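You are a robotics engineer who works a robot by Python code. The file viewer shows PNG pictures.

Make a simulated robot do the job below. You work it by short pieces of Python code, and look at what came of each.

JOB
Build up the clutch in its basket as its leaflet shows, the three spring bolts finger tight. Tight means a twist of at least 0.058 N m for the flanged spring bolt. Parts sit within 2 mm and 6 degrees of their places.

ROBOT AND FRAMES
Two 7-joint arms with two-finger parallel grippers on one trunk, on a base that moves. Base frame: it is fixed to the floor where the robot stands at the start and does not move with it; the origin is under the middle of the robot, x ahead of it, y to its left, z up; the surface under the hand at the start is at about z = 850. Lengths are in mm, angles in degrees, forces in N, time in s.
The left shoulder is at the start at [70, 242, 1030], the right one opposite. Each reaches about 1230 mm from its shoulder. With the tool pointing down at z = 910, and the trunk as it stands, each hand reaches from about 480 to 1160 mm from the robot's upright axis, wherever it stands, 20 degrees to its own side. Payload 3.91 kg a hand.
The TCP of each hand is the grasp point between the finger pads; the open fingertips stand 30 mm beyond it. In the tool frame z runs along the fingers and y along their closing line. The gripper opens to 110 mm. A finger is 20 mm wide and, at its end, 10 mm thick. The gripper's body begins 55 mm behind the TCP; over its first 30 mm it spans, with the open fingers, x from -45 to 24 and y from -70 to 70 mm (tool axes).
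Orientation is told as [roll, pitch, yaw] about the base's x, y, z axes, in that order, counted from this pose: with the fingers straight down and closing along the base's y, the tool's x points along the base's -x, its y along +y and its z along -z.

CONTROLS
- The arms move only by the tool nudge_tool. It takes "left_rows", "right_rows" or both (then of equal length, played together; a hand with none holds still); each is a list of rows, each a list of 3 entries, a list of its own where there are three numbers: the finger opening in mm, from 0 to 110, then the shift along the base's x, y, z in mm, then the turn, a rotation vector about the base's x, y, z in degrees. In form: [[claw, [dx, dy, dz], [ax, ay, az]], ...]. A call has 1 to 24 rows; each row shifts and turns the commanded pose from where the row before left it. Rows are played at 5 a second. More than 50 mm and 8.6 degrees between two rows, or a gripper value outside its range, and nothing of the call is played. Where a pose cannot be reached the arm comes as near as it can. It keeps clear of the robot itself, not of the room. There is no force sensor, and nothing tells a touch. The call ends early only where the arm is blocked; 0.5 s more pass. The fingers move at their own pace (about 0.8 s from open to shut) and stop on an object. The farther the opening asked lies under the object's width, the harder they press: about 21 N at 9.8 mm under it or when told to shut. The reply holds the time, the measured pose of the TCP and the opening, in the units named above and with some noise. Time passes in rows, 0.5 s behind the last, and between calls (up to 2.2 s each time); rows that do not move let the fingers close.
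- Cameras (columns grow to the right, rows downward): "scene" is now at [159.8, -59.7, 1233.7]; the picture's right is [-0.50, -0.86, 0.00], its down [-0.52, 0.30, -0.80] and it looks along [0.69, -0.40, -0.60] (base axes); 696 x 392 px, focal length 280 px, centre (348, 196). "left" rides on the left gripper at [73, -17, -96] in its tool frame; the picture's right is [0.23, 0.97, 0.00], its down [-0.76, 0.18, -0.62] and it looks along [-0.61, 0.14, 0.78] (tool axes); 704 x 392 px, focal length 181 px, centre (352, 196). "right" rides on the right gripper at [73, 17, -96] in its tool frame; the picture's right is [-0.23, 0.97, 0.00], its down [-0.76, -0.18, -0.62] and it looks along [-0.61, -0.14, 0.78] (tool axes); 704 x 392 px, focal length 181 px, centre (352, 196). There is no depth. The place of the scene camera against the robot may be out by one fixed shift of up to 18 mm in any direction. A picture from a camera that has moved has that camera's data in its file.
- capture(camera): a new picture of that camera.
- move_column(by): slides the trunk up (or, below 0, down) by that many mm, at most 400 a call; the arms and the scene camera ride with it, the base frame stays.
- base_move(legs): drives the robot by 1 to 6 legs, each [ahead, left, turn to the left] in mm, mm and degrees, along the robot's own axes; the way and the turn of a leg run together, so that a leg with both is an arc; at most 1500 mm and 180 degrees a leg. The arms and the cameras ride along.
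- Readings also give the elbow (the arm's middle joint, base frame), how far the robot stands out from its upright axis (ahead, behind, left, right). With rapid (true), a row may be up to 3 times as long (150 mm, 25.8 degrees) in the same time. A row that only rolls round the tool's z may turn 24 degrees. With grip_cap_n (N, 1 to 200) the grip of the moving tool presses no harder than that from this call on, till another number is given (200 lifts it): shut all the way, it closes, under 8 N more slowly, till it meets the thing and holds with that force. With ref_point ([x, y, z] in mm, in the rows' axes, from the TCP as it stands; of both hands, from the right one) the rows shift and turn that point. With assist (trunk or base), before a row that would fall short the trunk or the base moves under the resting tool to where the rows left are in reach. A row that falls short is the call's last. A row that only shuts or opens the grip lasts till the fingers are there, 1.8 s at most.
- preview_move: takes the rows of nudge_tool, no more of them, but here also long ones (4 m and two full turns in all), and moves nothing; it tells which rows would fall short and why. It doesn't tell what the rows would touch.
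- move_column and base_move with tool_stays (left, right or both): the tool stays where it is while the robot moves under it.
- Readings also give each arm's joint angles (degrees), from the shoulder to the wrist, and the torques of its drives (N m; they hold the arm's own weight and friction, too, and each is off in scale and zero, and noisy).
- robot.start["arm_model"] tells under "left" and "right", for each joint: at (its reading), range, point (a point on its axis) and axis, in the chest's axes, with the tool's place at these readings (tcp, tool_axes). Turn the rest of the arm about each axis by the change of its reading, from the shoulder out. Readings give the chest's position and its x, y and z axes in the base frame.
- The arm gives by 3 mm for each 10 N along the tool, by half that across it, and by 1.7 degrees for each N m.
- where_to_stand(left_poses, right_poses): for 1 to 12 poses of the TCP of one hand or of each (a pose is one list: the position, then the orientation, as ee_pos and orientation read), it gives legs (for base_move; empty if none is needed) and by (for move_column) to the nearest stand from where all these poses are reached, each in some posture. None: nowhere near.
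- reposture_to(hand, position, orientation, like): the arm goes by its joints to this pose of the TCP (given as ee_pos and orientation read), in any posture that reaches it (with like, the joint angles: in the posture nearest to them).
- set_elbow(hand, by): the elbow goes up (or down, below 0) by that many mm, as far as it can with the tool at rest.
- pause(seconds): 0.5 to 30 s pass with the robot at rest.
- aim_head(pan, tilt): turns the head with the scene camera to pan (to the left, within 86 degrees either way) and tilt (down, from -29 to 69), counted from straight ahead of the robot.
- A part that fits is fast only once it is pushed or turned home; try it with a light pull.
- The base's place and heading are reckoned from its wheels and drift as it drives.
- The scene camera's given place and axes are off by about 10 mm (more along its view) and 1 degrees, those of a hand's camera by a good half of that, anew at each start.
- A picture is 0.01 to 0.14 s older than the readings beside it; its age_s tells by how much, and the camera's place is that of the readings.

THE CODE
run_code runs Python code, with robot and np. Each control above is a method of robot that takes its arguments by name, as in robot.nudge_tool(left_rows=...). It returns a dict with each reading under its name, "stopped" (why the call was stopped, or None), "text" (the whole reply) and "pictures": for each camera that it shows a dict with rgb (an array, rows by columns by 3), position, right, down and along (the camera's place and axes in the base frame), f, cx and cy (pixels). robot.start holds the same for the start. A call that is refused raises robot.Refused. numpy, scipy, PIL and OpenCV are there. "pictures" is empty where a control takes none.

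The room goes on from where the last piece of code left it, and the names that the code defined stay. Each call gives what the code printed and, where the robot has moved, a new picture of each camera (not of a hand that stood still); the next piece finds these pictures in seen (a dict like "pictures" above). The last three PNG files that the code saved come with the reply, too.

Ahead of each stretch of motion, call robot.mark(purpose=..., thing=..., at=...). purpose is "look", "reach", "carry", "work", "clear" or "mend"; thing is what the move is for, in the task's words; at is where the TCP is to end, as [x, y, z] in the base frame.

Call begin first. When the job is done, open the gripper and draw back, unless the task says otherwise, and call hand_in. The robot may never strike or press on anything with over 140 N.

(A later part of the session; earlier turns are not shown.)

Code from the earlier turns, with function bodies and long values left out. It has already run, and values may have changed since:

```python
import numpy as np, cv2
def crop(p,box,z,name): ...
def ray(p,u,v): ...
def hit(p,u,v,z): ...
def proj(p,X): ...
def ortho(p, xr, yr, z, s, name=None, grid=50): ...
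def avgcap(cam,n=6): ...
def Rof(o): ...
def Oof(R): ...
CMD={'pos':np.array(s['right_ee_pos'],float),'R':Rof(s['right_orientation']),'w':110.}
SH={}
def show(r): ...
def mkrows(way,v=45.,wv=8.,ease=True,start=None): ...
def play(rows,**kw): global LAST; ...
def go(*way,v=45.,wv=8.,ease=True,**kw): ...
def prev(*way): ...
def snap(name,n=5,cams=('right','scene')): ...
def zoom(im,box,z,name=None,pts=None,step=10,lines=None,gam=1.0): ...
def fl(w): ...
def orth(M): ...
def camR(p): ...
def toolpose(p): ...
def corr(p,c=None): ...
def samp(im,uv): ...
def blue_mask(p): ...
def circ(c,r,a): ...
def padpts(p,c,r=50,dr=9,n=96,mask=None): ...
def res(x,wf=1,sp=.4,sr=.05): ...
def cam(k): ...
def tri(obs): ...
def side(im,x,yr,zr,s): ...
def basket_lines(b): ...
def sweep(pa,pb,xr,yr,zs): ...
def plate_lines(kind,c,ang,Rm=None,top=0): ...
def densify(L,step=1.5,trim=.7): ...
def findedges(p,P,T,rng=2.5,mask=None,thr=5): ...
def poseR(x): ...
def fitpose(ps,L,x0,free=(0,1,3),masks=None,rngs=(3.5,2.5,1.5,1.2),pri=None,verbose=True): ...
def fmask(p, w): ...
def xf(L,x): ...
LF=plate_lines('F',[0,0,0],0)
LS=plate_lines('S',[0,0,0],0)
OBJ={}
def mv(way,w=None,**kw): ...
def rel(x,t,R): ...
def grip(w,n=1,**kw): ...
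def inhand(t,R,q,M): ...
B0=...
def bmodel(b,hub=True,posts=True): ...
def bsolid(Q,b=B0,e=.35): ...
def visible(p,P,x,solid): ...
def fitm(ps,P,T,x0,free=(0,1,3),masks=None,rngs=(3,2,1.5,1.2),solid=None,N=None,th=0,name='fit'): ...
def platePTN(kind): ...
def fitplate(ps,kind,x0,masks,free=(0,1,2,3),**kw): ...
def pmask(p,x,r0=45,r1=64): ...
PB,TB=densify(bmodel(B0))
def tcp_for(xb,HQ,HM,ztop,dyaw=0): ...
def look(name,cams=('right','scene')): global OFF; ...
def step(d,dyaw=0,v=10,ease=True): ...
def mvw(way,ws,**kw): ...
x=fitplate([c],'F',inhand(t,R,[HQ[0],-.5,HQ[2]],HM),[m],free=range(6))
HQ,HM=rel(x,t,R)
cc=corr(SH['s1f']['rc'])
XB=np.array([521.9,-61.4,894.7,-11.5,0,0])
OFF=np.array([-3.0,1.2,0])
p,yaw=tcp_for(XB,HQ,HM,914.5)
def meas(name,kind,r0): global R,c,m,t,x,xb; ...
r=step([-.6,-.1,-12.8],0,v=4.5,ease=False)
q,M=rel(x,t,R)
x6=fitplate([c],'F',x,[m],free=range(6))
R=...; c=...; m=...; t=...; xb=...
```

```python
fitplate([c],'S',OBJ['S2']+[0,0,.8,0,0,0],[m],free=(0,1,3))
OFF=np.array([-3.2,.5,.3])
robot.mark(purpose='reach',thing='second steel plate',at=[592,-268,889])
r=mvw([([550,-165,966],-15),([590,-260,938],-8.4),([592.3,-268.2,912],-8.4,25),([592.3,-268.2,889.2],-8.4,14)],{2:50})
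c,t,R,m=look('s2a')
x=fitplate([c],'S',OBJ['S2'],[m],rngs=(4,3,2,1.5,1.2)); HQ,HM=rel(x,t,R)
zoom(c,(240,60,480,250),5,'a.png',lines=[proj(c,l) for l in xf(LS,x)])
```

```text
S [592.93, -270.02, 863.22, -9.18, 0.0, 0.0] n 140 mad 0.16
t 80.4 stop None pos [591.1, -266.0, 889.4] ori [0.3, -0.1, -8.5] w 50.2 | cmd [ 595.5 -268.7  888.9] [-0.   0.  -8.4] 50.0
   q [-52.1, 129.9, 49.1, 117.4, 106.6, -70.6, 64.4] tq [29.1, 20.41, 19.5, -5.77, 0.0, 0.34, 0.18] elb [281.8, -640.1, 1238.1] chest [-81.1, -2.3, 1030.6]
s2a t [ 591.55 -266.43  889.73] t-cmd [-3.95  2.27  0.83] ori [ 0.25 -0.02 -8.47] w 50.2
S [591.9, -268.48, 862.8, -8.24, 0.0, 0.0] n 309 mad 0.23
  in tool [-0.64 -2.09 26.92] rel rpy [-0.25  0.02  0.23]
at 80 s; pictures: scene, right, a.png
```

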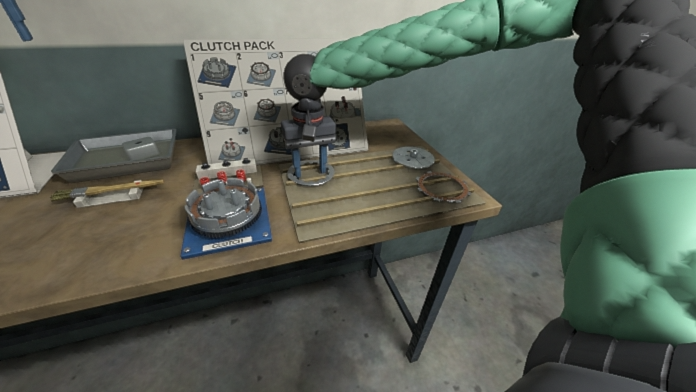

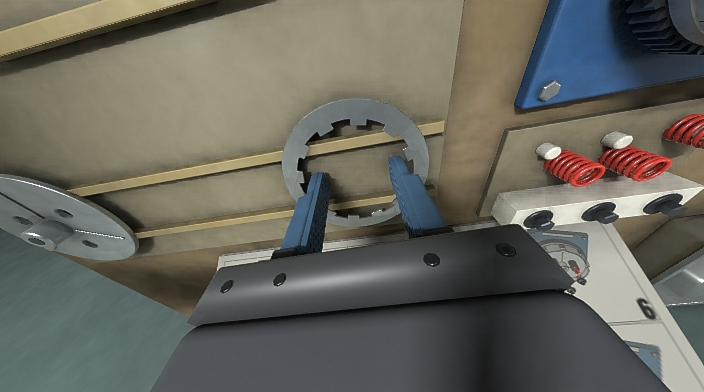

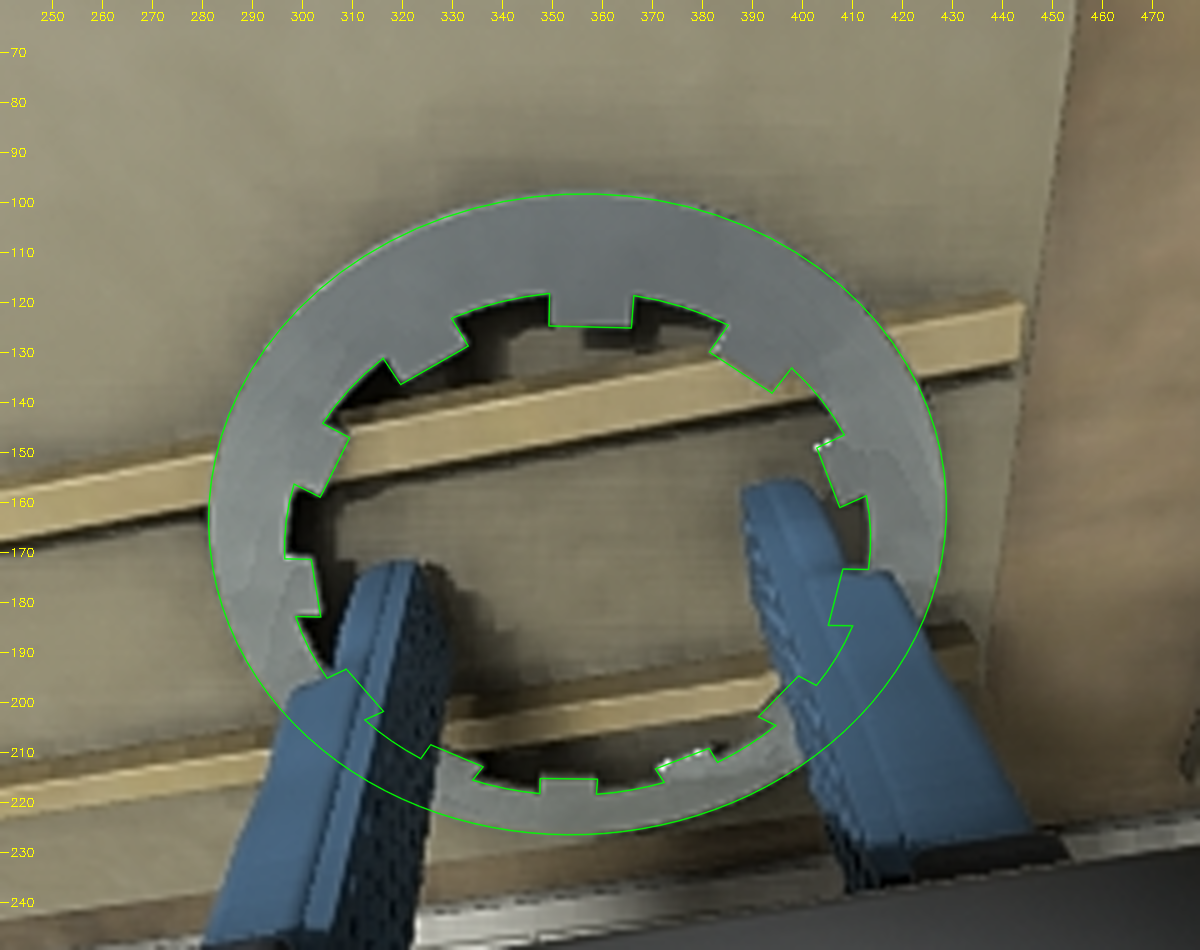

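```python
r=grip(69)
if r['right_width']<66:
    robot.mark(purpose='carry',thing='second steel plate',at=[522,-61,928])
    p=CMD['pos']+OFF
    r=mvw([([p[0],p[1],915],-8.4,22),([580,-245,955],-9),([550,-175,969],-11)],{},v=40)
c,t,R,m=look('s2b')
x=fitplate([c],'S',inhand(t,R,[-.7,-.5,26.9],np.eye(3)),[m],free=range(6)); HQ,HM=rel(x,t,R)
zoom(c,(240,60,480,250),5,'b.png',lines=[proj(c,l) for l in xf(LS,x)])
if abs(HQ[2]-26.9)<1 and max(abs(x[4:]))<2:
    OFF=np.array([-3.0,.8,.5])
    p,yaw=tcp_for(XB,HQ,HM,932); print(p,yaw)
    r=mvw([([p[0]+2,p[1]-10,969],yaw),(p,yaw,12)],{},v=40)
    meas('s2c','S',41)
```

```text
t 85.5 stop None pos [591.3, -266.1, 889.8] ori [0.3, 0.0, -8.5] w 61.1 | cmd [ 595.5 -268.7  888.9] [-0.   0.  -8.4] 69.0
   q [-52.0, 129.9, 49.2, 117.3, 106.7, -70.6, 64.3] tq [29.24, 21.13, 20.46, -5.57, -0.18, 0.24, 0.17] elb [281.8, -640.1, 1238.1] chest [-81.1, -2.3, 1030.6]
t 87.5 stop None pos [549.8, -172.1, 968.5] ori [0.1, -0.1, -10.9] w 61.1 | cmd [ 553.2 -175.5  968.7] [  0.   0. -11.] 69.0
   q [-47.1, 136.8, 54.7, 120.8, 114.3, -72.8, 75.2] tq [29.89, 17.45, 19.87, -7.38, -0.02, 0.36, 0.14] elb [299.4, -589.9, 1295.4] chest [-79.7, -2.0, 1029.0]
s2b t [ 550.11 -172.41  968.37] t-cmd [-3.09  3.09 -0.33] ori [  0.03  -0.11 -10.8 ] w 61.1
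S [550.59, -172.93, 941.15, -10.51, -0.41, -0.06] n 299 mad 0.22
  in tool [-0.52 -0.43 27.23] rel rpy [-0.42 -0.02  0.29]
[521.47966183 -60.8694807  959.22504965] -11.78685572644263
t 91.0 stop None pos [519.8, -59.3, 960.5] ori [0.1, -0.1, -11.3] w 61.1 | cmd [524.5 -61.7 958.7] [  0.    0.  -11.8] 69.0
   q [-52.6, 146.4, 62.9, 121.4, 114.2, -71.2, 87.7] tq [30.61, 8.29, 18.89, -8.17, 0.03, 0.44, 0.27] elb [363.2, -517.7, 1301.7] chest [-80.1, 1.4, 1029.3]
s2c t [520.83 -58.88 960.34] t-cmd [-3.65  2.79  1.61] ori [ -0.     0.1  -11.89] w 61.1
S [521.14, -59.47, 933.19, -11.63, 0.0, 0.0] n 294 mad 0.21
  in tool [-0.47 -0.51 27.14] rel rpy [ 0.   -0.1   0.26]
fit [521.09, -61.6, 895.58, -11.45, 0.0, 0.0] n 355 mad 0.31
d [ -0.04  -2.13 -37.61   0.18   0.     0.  ]
at 92 s; pictures: scene, right, b.png, a.png
```

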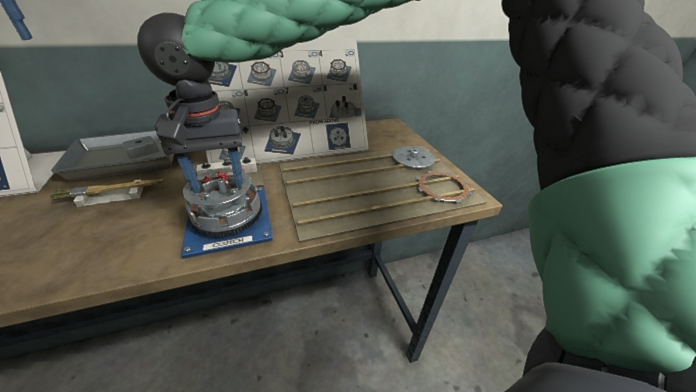

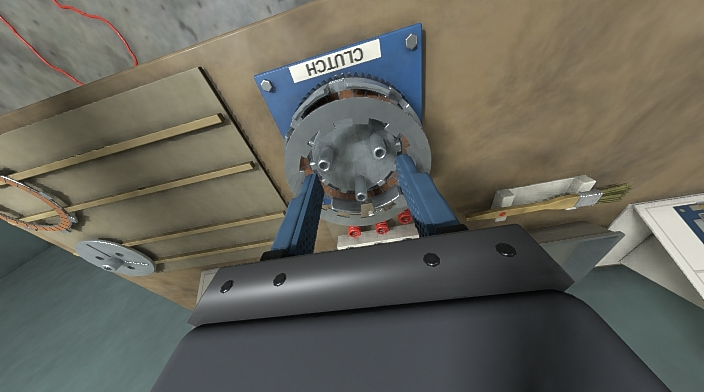

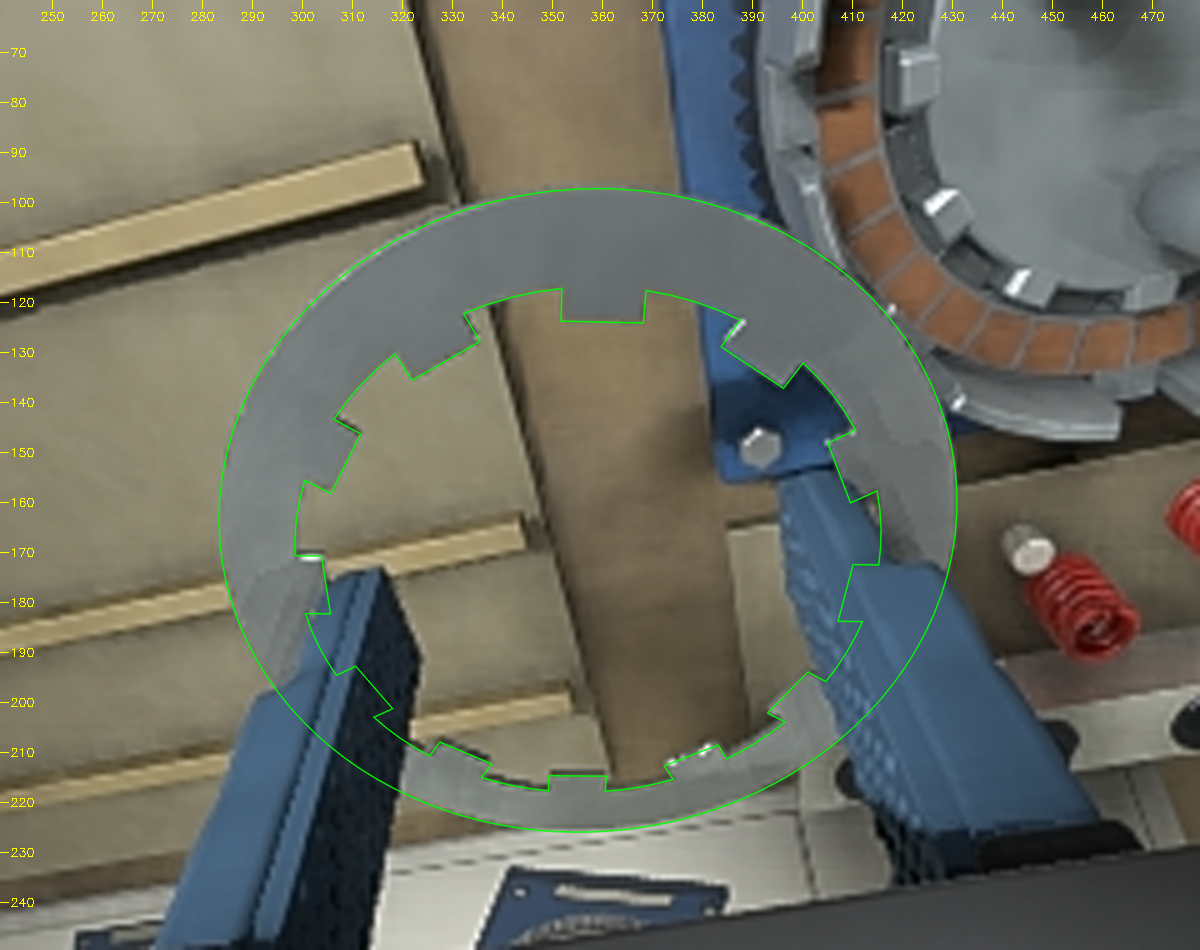

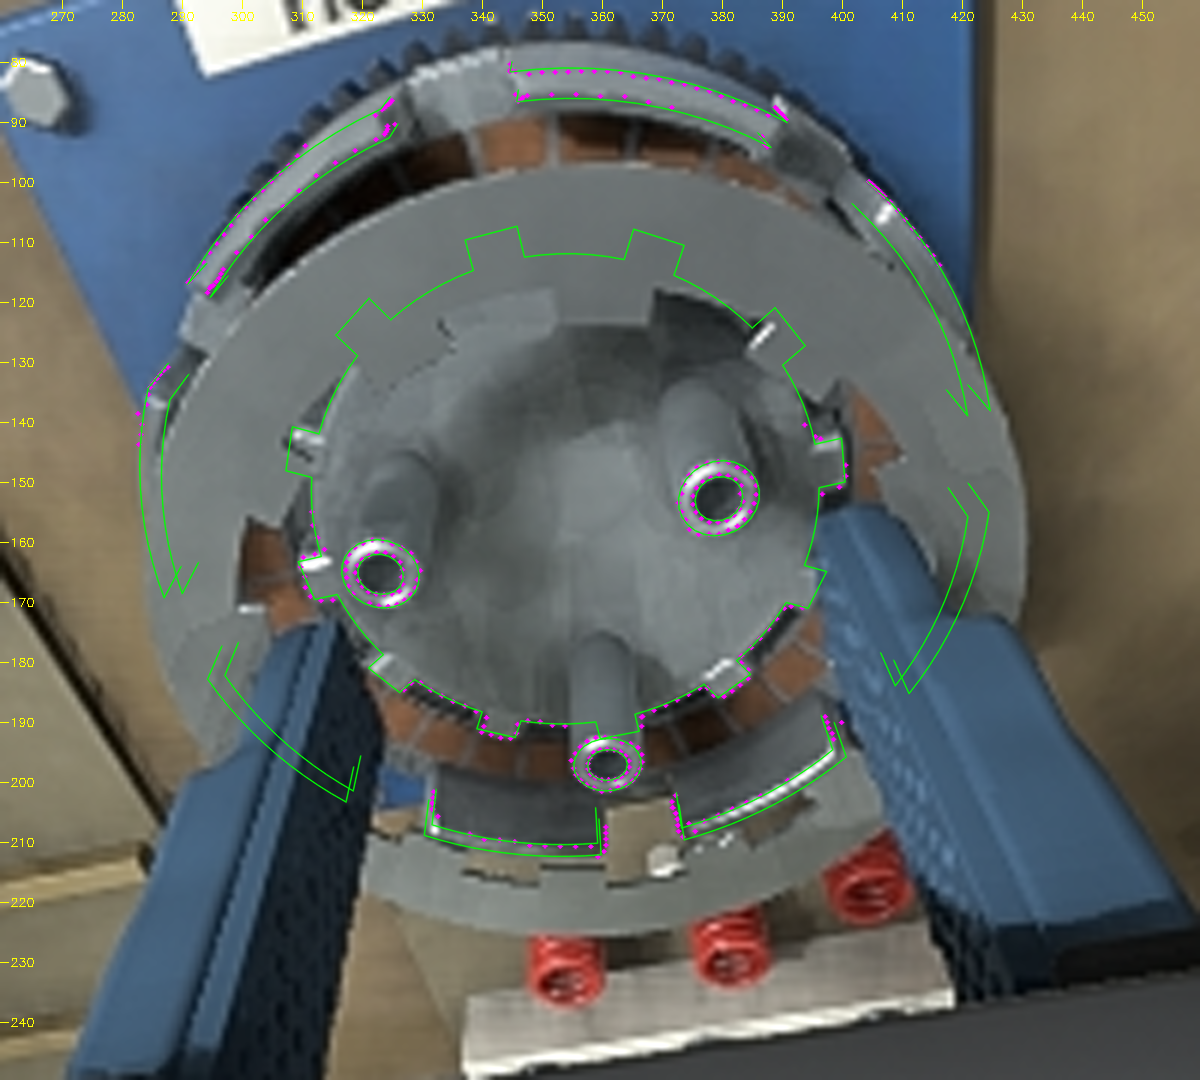

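```python
p=CMD['pos'].copy(); o=Oof(CMD['R'])+[0,0,.15]
r=go((p+[0,-2,-6],o,None,5),(p+[0,-2,-29.5],o,None,9))
meas('s2d','S',41); rel(xb,t,R)
```

```text
t 96.3 stop None pos [521.9, -61.4, 928.8] ori [0.0, 0.0, -11.3] w 61.1 | cmd [524.5 -63.7 929.2] [  0.    0.  -11.6] 69.0
   q [-54.6, 146.5, 61.5, 122.1, 111.4, -69.4, 88.5] tq [31.28, 7.13, 17.99, -7.5, -0.22, -0.24, 0.19] elb [372.2, -514.3, 1287.9] chest [-79.7, 1.6, 1029.8]
s2d t [521.42 -60.86 929.22] t-cmd [-3.06  2.81 -0.01] ori [  0.07   0.11 -11.22] w 61.1
S [521.88, -61.41, 901.73, -10.81, 0.0, 0.0] n 292 mad 0.25
  in tool [-0.61 -0.48 27.49] rel rpy [-0.07 -0.11  0.41]
fit [521.42, -60.2, 894.95, -10.22, 0.0, 0.0] n 349 mad 0.26
d [-0.45  1.2  -6.78  0.59  0.    0.  ]
  in tool [ 0.05  0.6  34.27] rel rpy [-0.07 -0.11  1.  ]
at 98 s; pictures: scene, right, a.png
```

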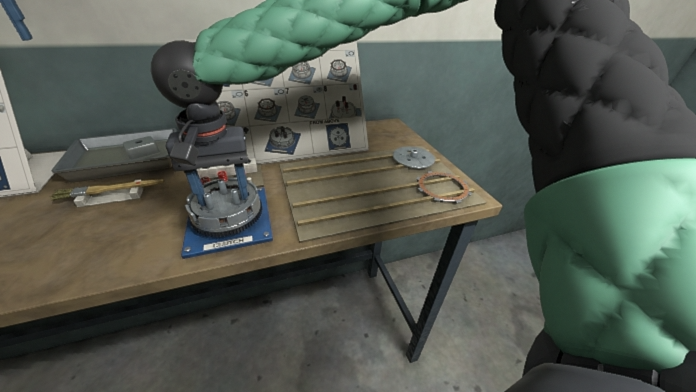

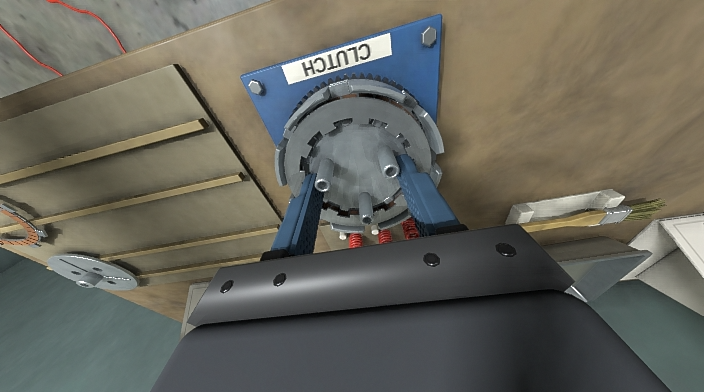

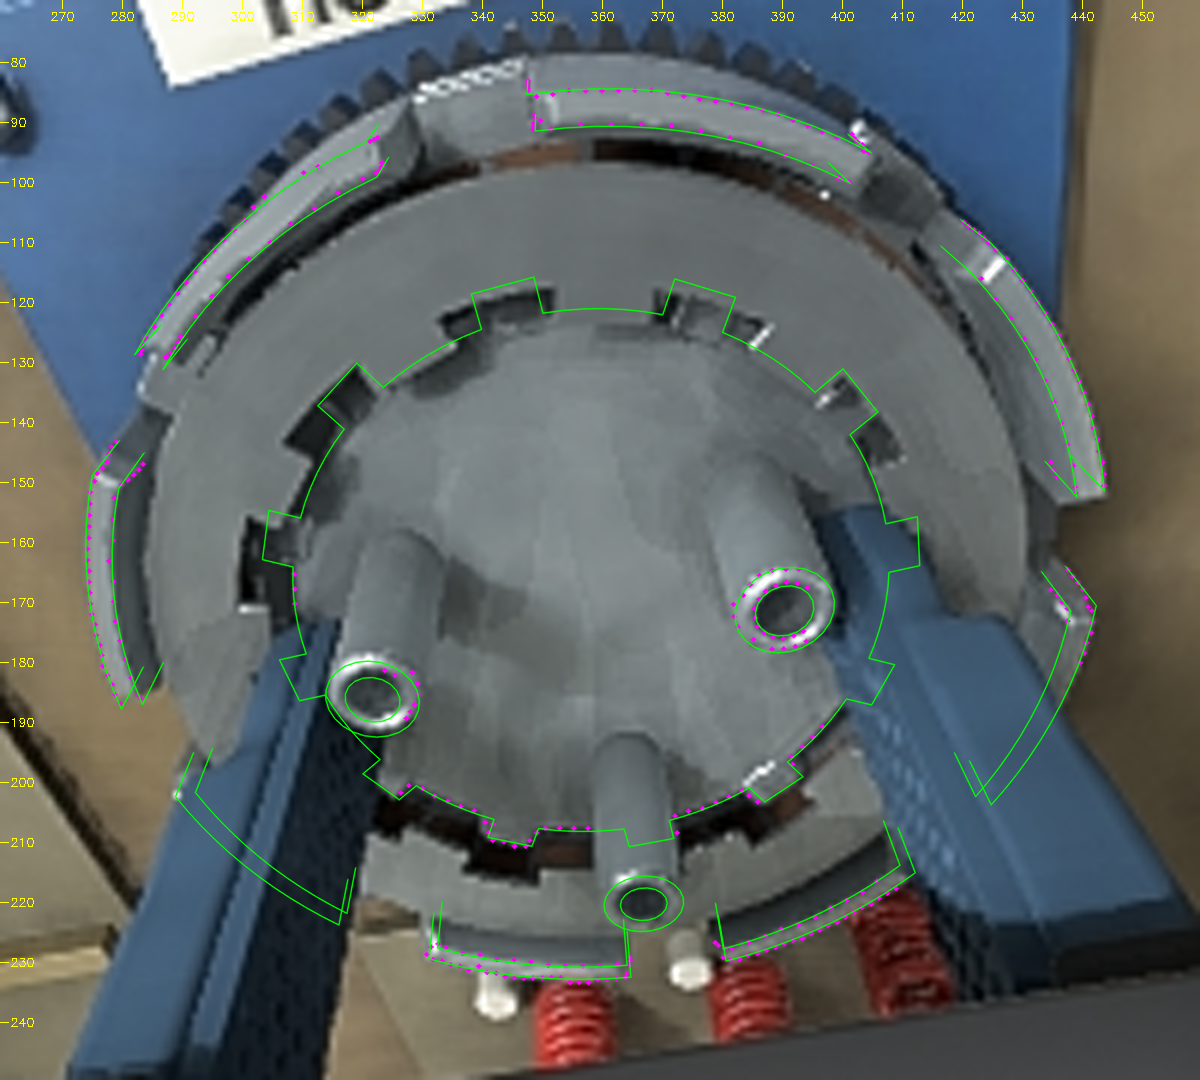

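```python
r=step([-.4,1.0,-.8],0)
meas('s2e','S',41); rel(xb,t,R)
if np.hypot(*(xb-x)[:2])<.9:
    robot.mark(purpose='clear',thing='second steel plate',at=[522,-61,968])
    grip(57); step([0,0,39],0,v=20)
    c,t,R,m=look('s2f')
    xb=fitm([c],PB,TB,XB,free=(0,1,2,3),masks=[m],solid=bsolid)
    zoom(c,(270,60,440,210),7,'b.png',lines=[proj(c,l) for l in xf(LS,[*xb[:2],xb[2]-3.2,xb[3]])],gam=.7)
    zoom(c,(270,60,440,210),7,'c.png',gam=.7)
```

```text
t 100.1 stop None pos [521.5, -61.5, 928.3] ori [0.0, 0.0, -11.4] w 61.1 | cmd [524.1 -62.7 928.4] [  0.    0.  -11.6] 69.0
   q [-54.6, 146.6, 61.4, 122.1, 111.4, -69.4, 88.7] tq [31.99, 10.04, 18.25, -7.58, -0.1, 0.39, 0.11] elb [370.2, -517.1, 1285.1] chest [-79.9, 0.8, 1030.0]
s2e t [521.38 -61.64 928.61] t-cmd [-2.7   1.03  0.19] ori [ -0.07   0.1  -11.49] w 61.1
S [521.92, -62.21, 901.04, -11.09, 0.0, 0.0] n 284 mad 0.26
  in tool [-0.7  -0.41 27.57] rel rpy [ 0.07 -0.11  0.39]
fit [521.85, -60.93, 895.03, -10.69, 0.0, 0.0] n 353 mad 0.28
d [-0.07  1.27 -6.01  0.4   0.    0.  ]
  in tool [-0.38  0.82 33.58] rel rpy [ 0.07 -0.11  0.79]
at 101 s; pictures: scene, a.png
```

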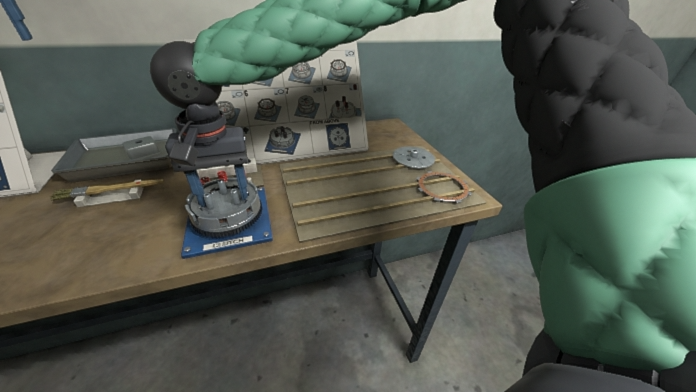

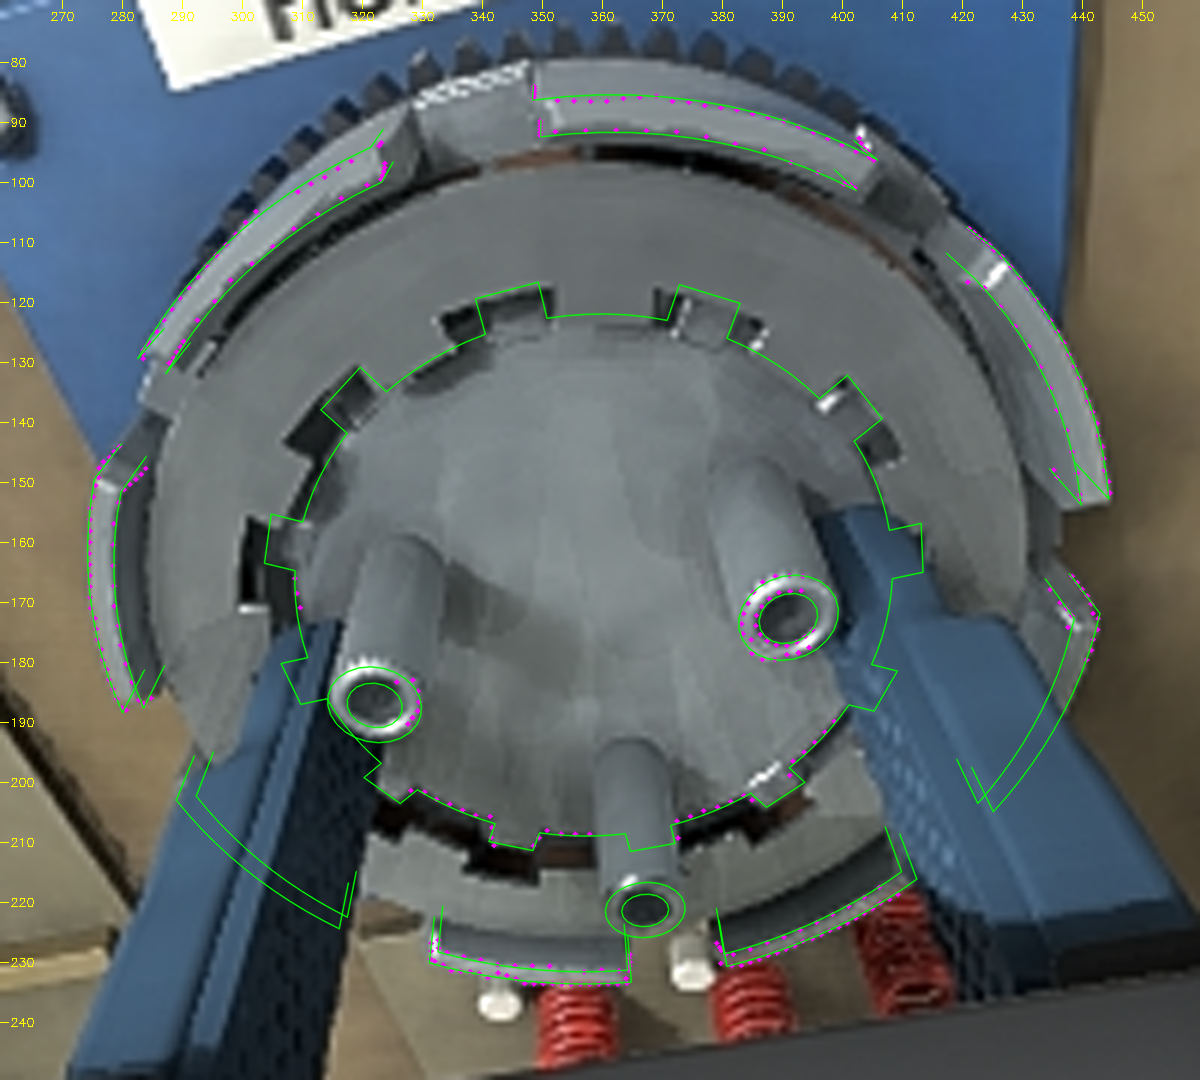

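```python
r=step([0,1.4,0],0)
meas('s2e2','S',41); rel(xb,t,R)
if np.hypot(*(xb-x)[:2])<.9:
    robot.mark(purpose='clear',thing='second steel plate',at=[522,-61,968])
    grip(57); step([0,0,39],0,v=20)
    c,t,R,m=look('s2f')
    xb=fitm([c],PB,TB,XB,free=(0,1,2,3),masks=[m],solid=bsolid)
    zoom(c,(270,60,440,210),7,'b.png',lines=[proj(c,l) for l in xf(LS,[*xb[:2],xb[2]-3.2,xb[3]])],gam=.7)
    zoom(c,(270,60,440,210),7,'c.png',gam=.7)
```

```text
t 103.9 stop None pos [521.5, -60.6, 929.3] ori [-0.1, 0.0, -11.5] w 61.1 | cmd [524.1 -61.3 928.4] [  0.    0.  -11.6] 69.0
   q [-55.1, 146.5, 62.0, 122.1, 111.1, -69.8, 89.0] tq [32.17, 10.54, 18.58, -8.07, -0.03, 0.18, 0.26] elb [372.0, -515.3, 1288.3] chest [-79.8, 0.8, 1030.5]
s2e2 t [521.49 -60.65 929.09] t-cmd [-2.59  0.62  0.67] ori [ -0.18   0.02 -11.46] w 61.1
S [521.92, -61.37, 901.8, -10.98, 0.0, 0.0] n 290 mad 0.27
  in tool [-0.58 -0.53 27.3 ] rel rpy [ 0.18 -0.02  0.47]
fit [521.8, -61.55, 895.08, -10.47, 0.0, 0.0] n 337 mad 0.27
d [-0.12 -0.18 -6.71  0.51  0.    0.  ]
  in tool [-0.5  -0.71 34.01] rel rpy [ 0.18 -0.02  0.98]
t 105.8 stop None pos [522.0, -61.0, 929.0] ori [-0.1, 0.0, -11.5] w 56.8 | cmd [524.1 -61.3 928.4] [  0.    0.  -11.6] 57.0
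   q [-55.1, 146.5, 62.0, 122.0, 111.1, -69.8, 88.9] tq [32.33, 8.61, 19.32, -7.33, -0.09, 0.3, 0.1] elb [372.0, -515.3, 1288.3] chest [-79.9, 0.8, 1030.5]
t 106.7 stop None pos [520.5, -59.8, 968.7] ori [-0.1, 0.0, -11.4] w 56.8 | cmd [524.1 -61.3 967.4] [  0.    0.  -11.6] 57.0
   q [-52.8, 146.0, 63.9, 121.1, 114.5, -72.5, 87.5] tq [31.16, 9.47, 18.4, -8.08, -0.06, 0.26, 0.11] elb [360.8, -516.9, 1301.4] chest [-80.3, 0.9, 1029.8]
s2f t [520.78 -59.57 968.81] t-cmd [-3.3   1.7   1.38] ori [ -0.15   0.02 -11.32] w 56.8
fit [522.5, -60.76, 895.13, -10.75, 0.0, 0.0] n 589 mad 0.26
at 107 s; pictures: scene, right, a.png, b.png, c.png
```

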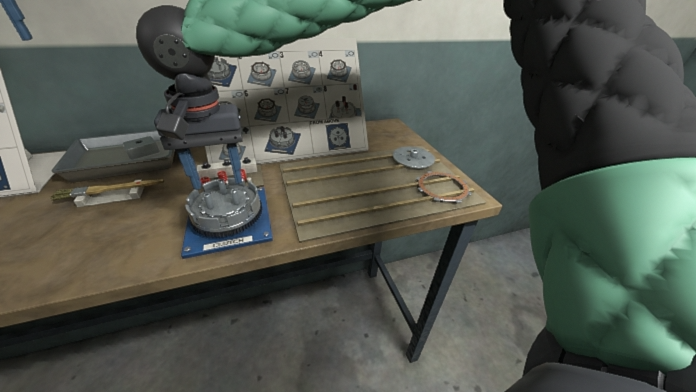

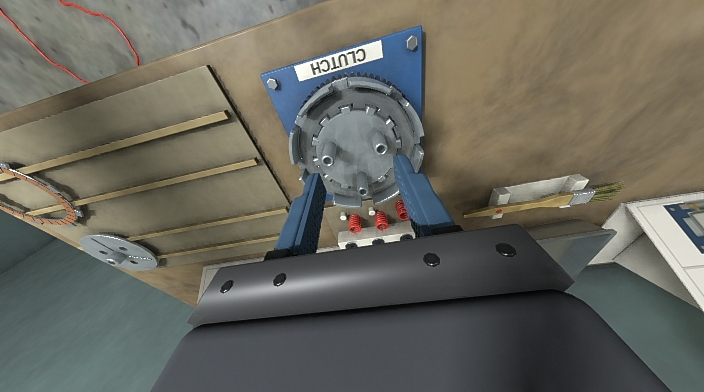

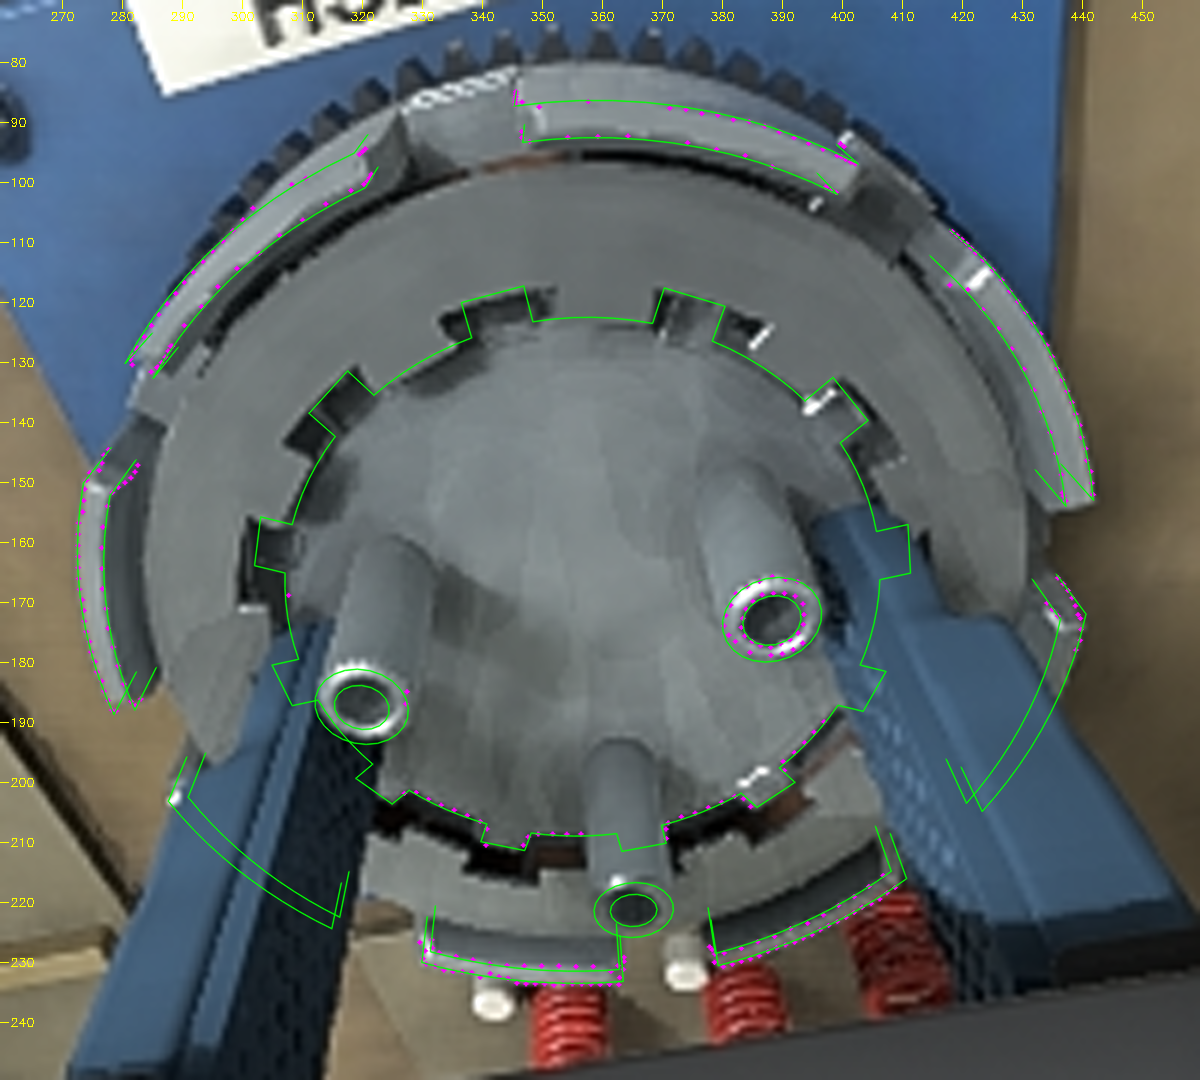

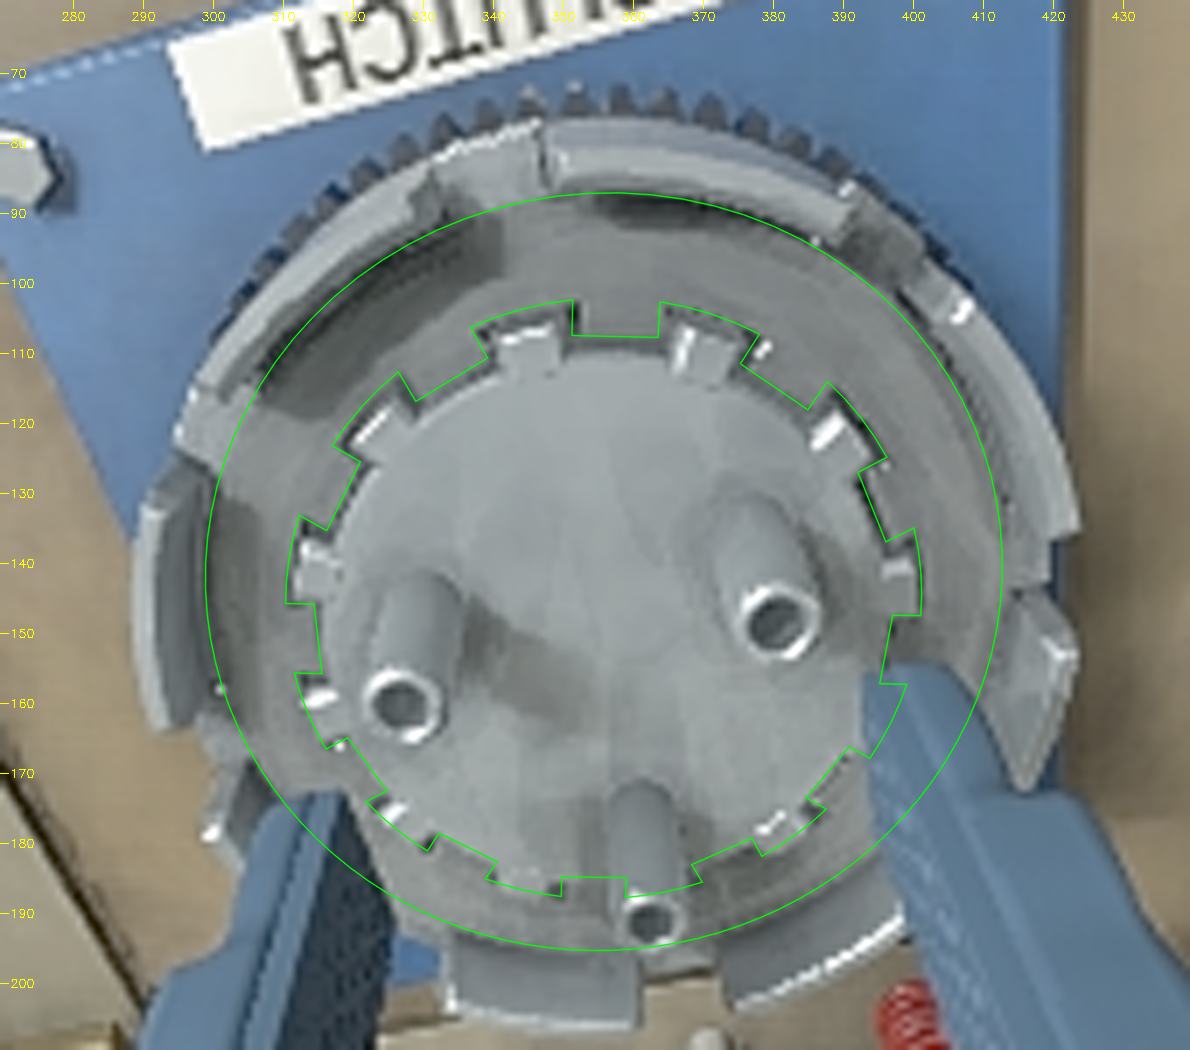

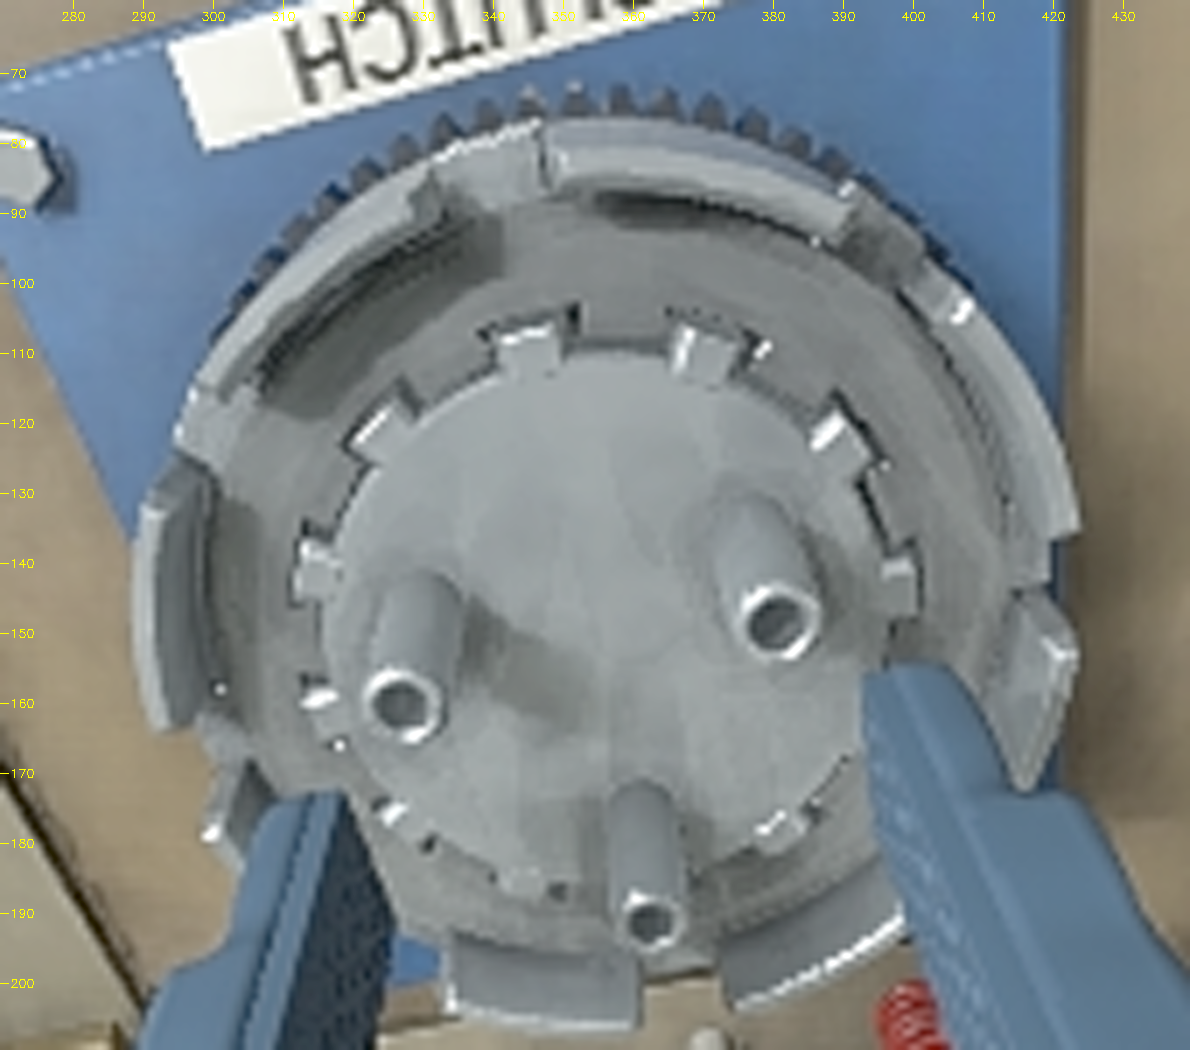

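```python
sp=SH['s0']['scene']; print('wall corner',hit(sp,594,222,0),hit(sp,650,262,0))
OFF=np.array([-2.6,.3,.5])
robot.mark(purpose='reach',thing='third friction plate',at=[401,-515,889])
r=mvw([([490,-170,968],-11.8),([405,-500,940],-12.4),([400.8,-515.5,912],-12.4,25),([400.8,-515.5,889.2],-12.4,14)],{3:61})
c,t,R,m=look('f3a')
x=fitplate([c],'F',OBJ['F3'],[m],rngs=(4,3,2,1.5,1.2)); HQ,HM=rel(x,t,R)
zoom(c,(240,60,480,250),5,'a.png',lines=[proj(c,l) for l in xf(LF,x)])
```

```text
wall corner [  531.03903466 -2145.20835803     0.        ] [  202.90922042 -2047.75917795     0.        ]
t 110.6 stop None pos [399.7, -514.0, 890.9] ori [0.1, 0.0, -12.3] w 60.8 | cmd [ 403.4 -515.8  888.7] [  0.    0.  -12.4] 61.0
   q [-42.0, 84.6, 51.8, 131.5, 93.1, -99.5, 50.0] tq [12.07, 41.73, 18.82, -1.45, -0.07, 0.39, 0.17] elb [-19.9, -783.1, 998.5] chest [-83.3, -2.9, 1028.4]
f3a t [ 399.8  -514.56  890.64] t-cmd [-3.6   1.24  1.94] ori [  0.05   0.16 -12.39] w 60.8
F [400.06, -515.48, 863.25, -12.09, 0.0, 0.0] n 340 mad 0.24
  in tool [-0.53 -0.87 27.38] rel rpy [-0.06 -0.16  0.31]
at 111 s; pictures: scene, right, a.png
```

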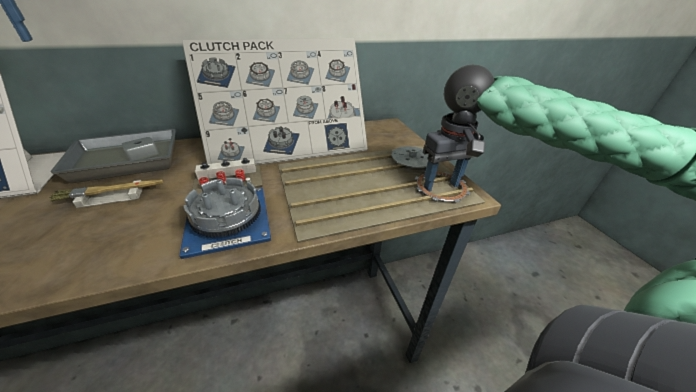

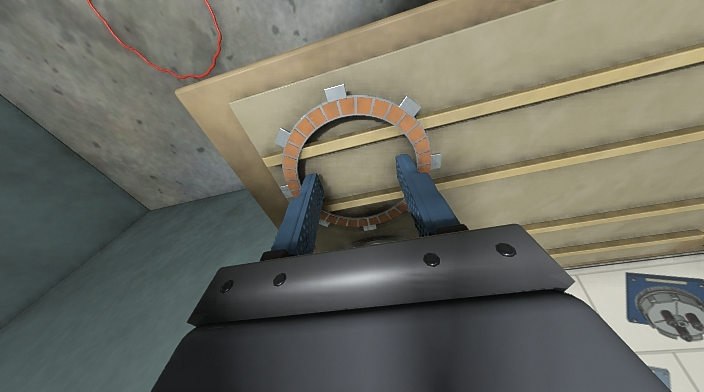

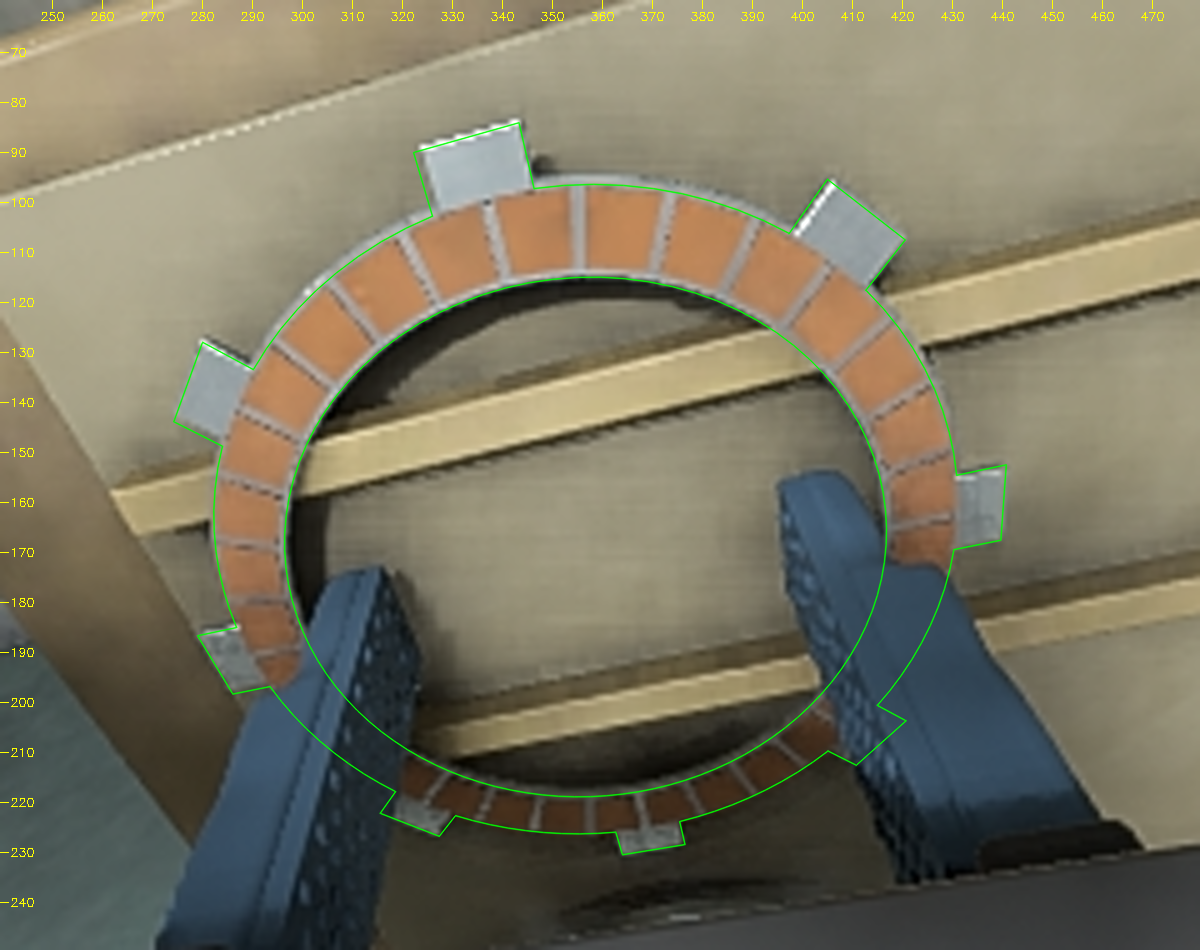

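```python
r=grip(80)
if r['right_width']<77:
    robot.mark(purpose='carry',thing='third friction plate',at=[522,-61,928])
    p=CMD['pos']+OFF
    r=mvw([([p[0],p[1],913],-12.4,22),([415,-470,950],-12.2),([490,-185,969],-11.6)],{},v=44)
c,t,R,m=look('f3b')
x=fitplate([c],'F',inhand(t,R,[HQ[0],-.5,HQ[2]],HM),[m],free=range(6)); HQ,HM=rel(x,t,R)
zoom(c,(240,60,480,250),5,'b.png',lines=[proj(c,l) for l in xf(LF,x)])
XB[3]=-11.2
if abs(HQ[2]-27.4)<1 and max(abs(x[4:]))<2:
    OFF=np.array([-2.9,1.2,.6])
    p,yaw=tcp_for(XB,HQ,HM,914); print(p,yaw)
    r=mvw([([p[0]-2,p[1]-10,969],yaw),([p[0],p[1],960],yaw,20),(p,yaw,12)],{},v=40)
    meas('f3c','F',45)
```

```text
t 115.8 stop None pos [400.2, -514.1, 891.1] ori [0.1, -0.1, -12.3] w 71.4 | cmd [ 403.4 -515.8  888.7] [  0.    0.  -12.4] 80.0
   q [-42.0, 84.6, 51.8, 131.5, 93.0, -99.5, 50.0] tq [12.04, 41.26, 18.39, -1.76, -0.06, 0.38, 0.16] elb [-19.9, -783.1, 998.5] chest [-83.3, -2.9, 1028.4]
t 119.2 stop None pos [487.7, -184.4, 968.9] ori [0.2, 0.0, -11.6] w 71.4 | cmd [ 492.6 -185.3  968.5] [  0.    0.  -11.6] 80.0
   q [-48.6, 130.9, 59.6, 128.6, 111.7, -76.3, 81.6] tq [26.6, 19.66, 18.28, -7.72, -0.15, 0.42, 0.13] elb [274.7, -629.9, 1266.8] chest [-80.2, -0.9, 1031.1]
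f3b t [ 488.6  -184.88  969.32] t-cmd [-4.    0.42  0.82] ori [  0.27  -0.1  -11.9 ] w 71.4
F [488.09, -185.29, 941.56, -11.88, 0.11, -0.98] n 345 mad 0.21
  in tool [ 0.47 -0.63 27.76] rel rpy [ 0.04 -0.83  0.03]
[522.47890714 -60.87212974 941.76337637] -11.225123734471287
t 124.1 stop None pos [522.6, -58.9, 942.2] ori [0.3, 0.0, -11.2] w 71.4 | cmd [525.4 -62.1 941.2] [  0.    0.  -11.2] 80.0
   q [-54.6, 146.2, 62.9, 121.7, 112.1, -70.6, 88.3] tq [31.55, 9.12, 18.63, -7.76, 0.0, 0.35, 0.05] elb [369.5, -516.3, 1287.1] chest [-80.5, 0.3, 1030.2]
f3c t [523.09 -59.32 942.6 ] t-cmd [-2.29  2.75  1.44] ori [  0.29   0.04 -11.3 ] w 71.4
F [522.95, -59.67, 915.28, -11.33, 0.0, 0.0] n 351 mad 0.23
  in tool [ 0.06 -0.51 27.32] rel rpy [-0.29 -0.04 -0.03]
fit [521.58, -60.37, 894.74, -10.85, 0.0, 0.0] n 339 mad 0.3
d [ -1.37  -0.7  -20.54   0.48   0.     0.  ]
at 125 s; pictures: scene, right, b.png, a.png
```

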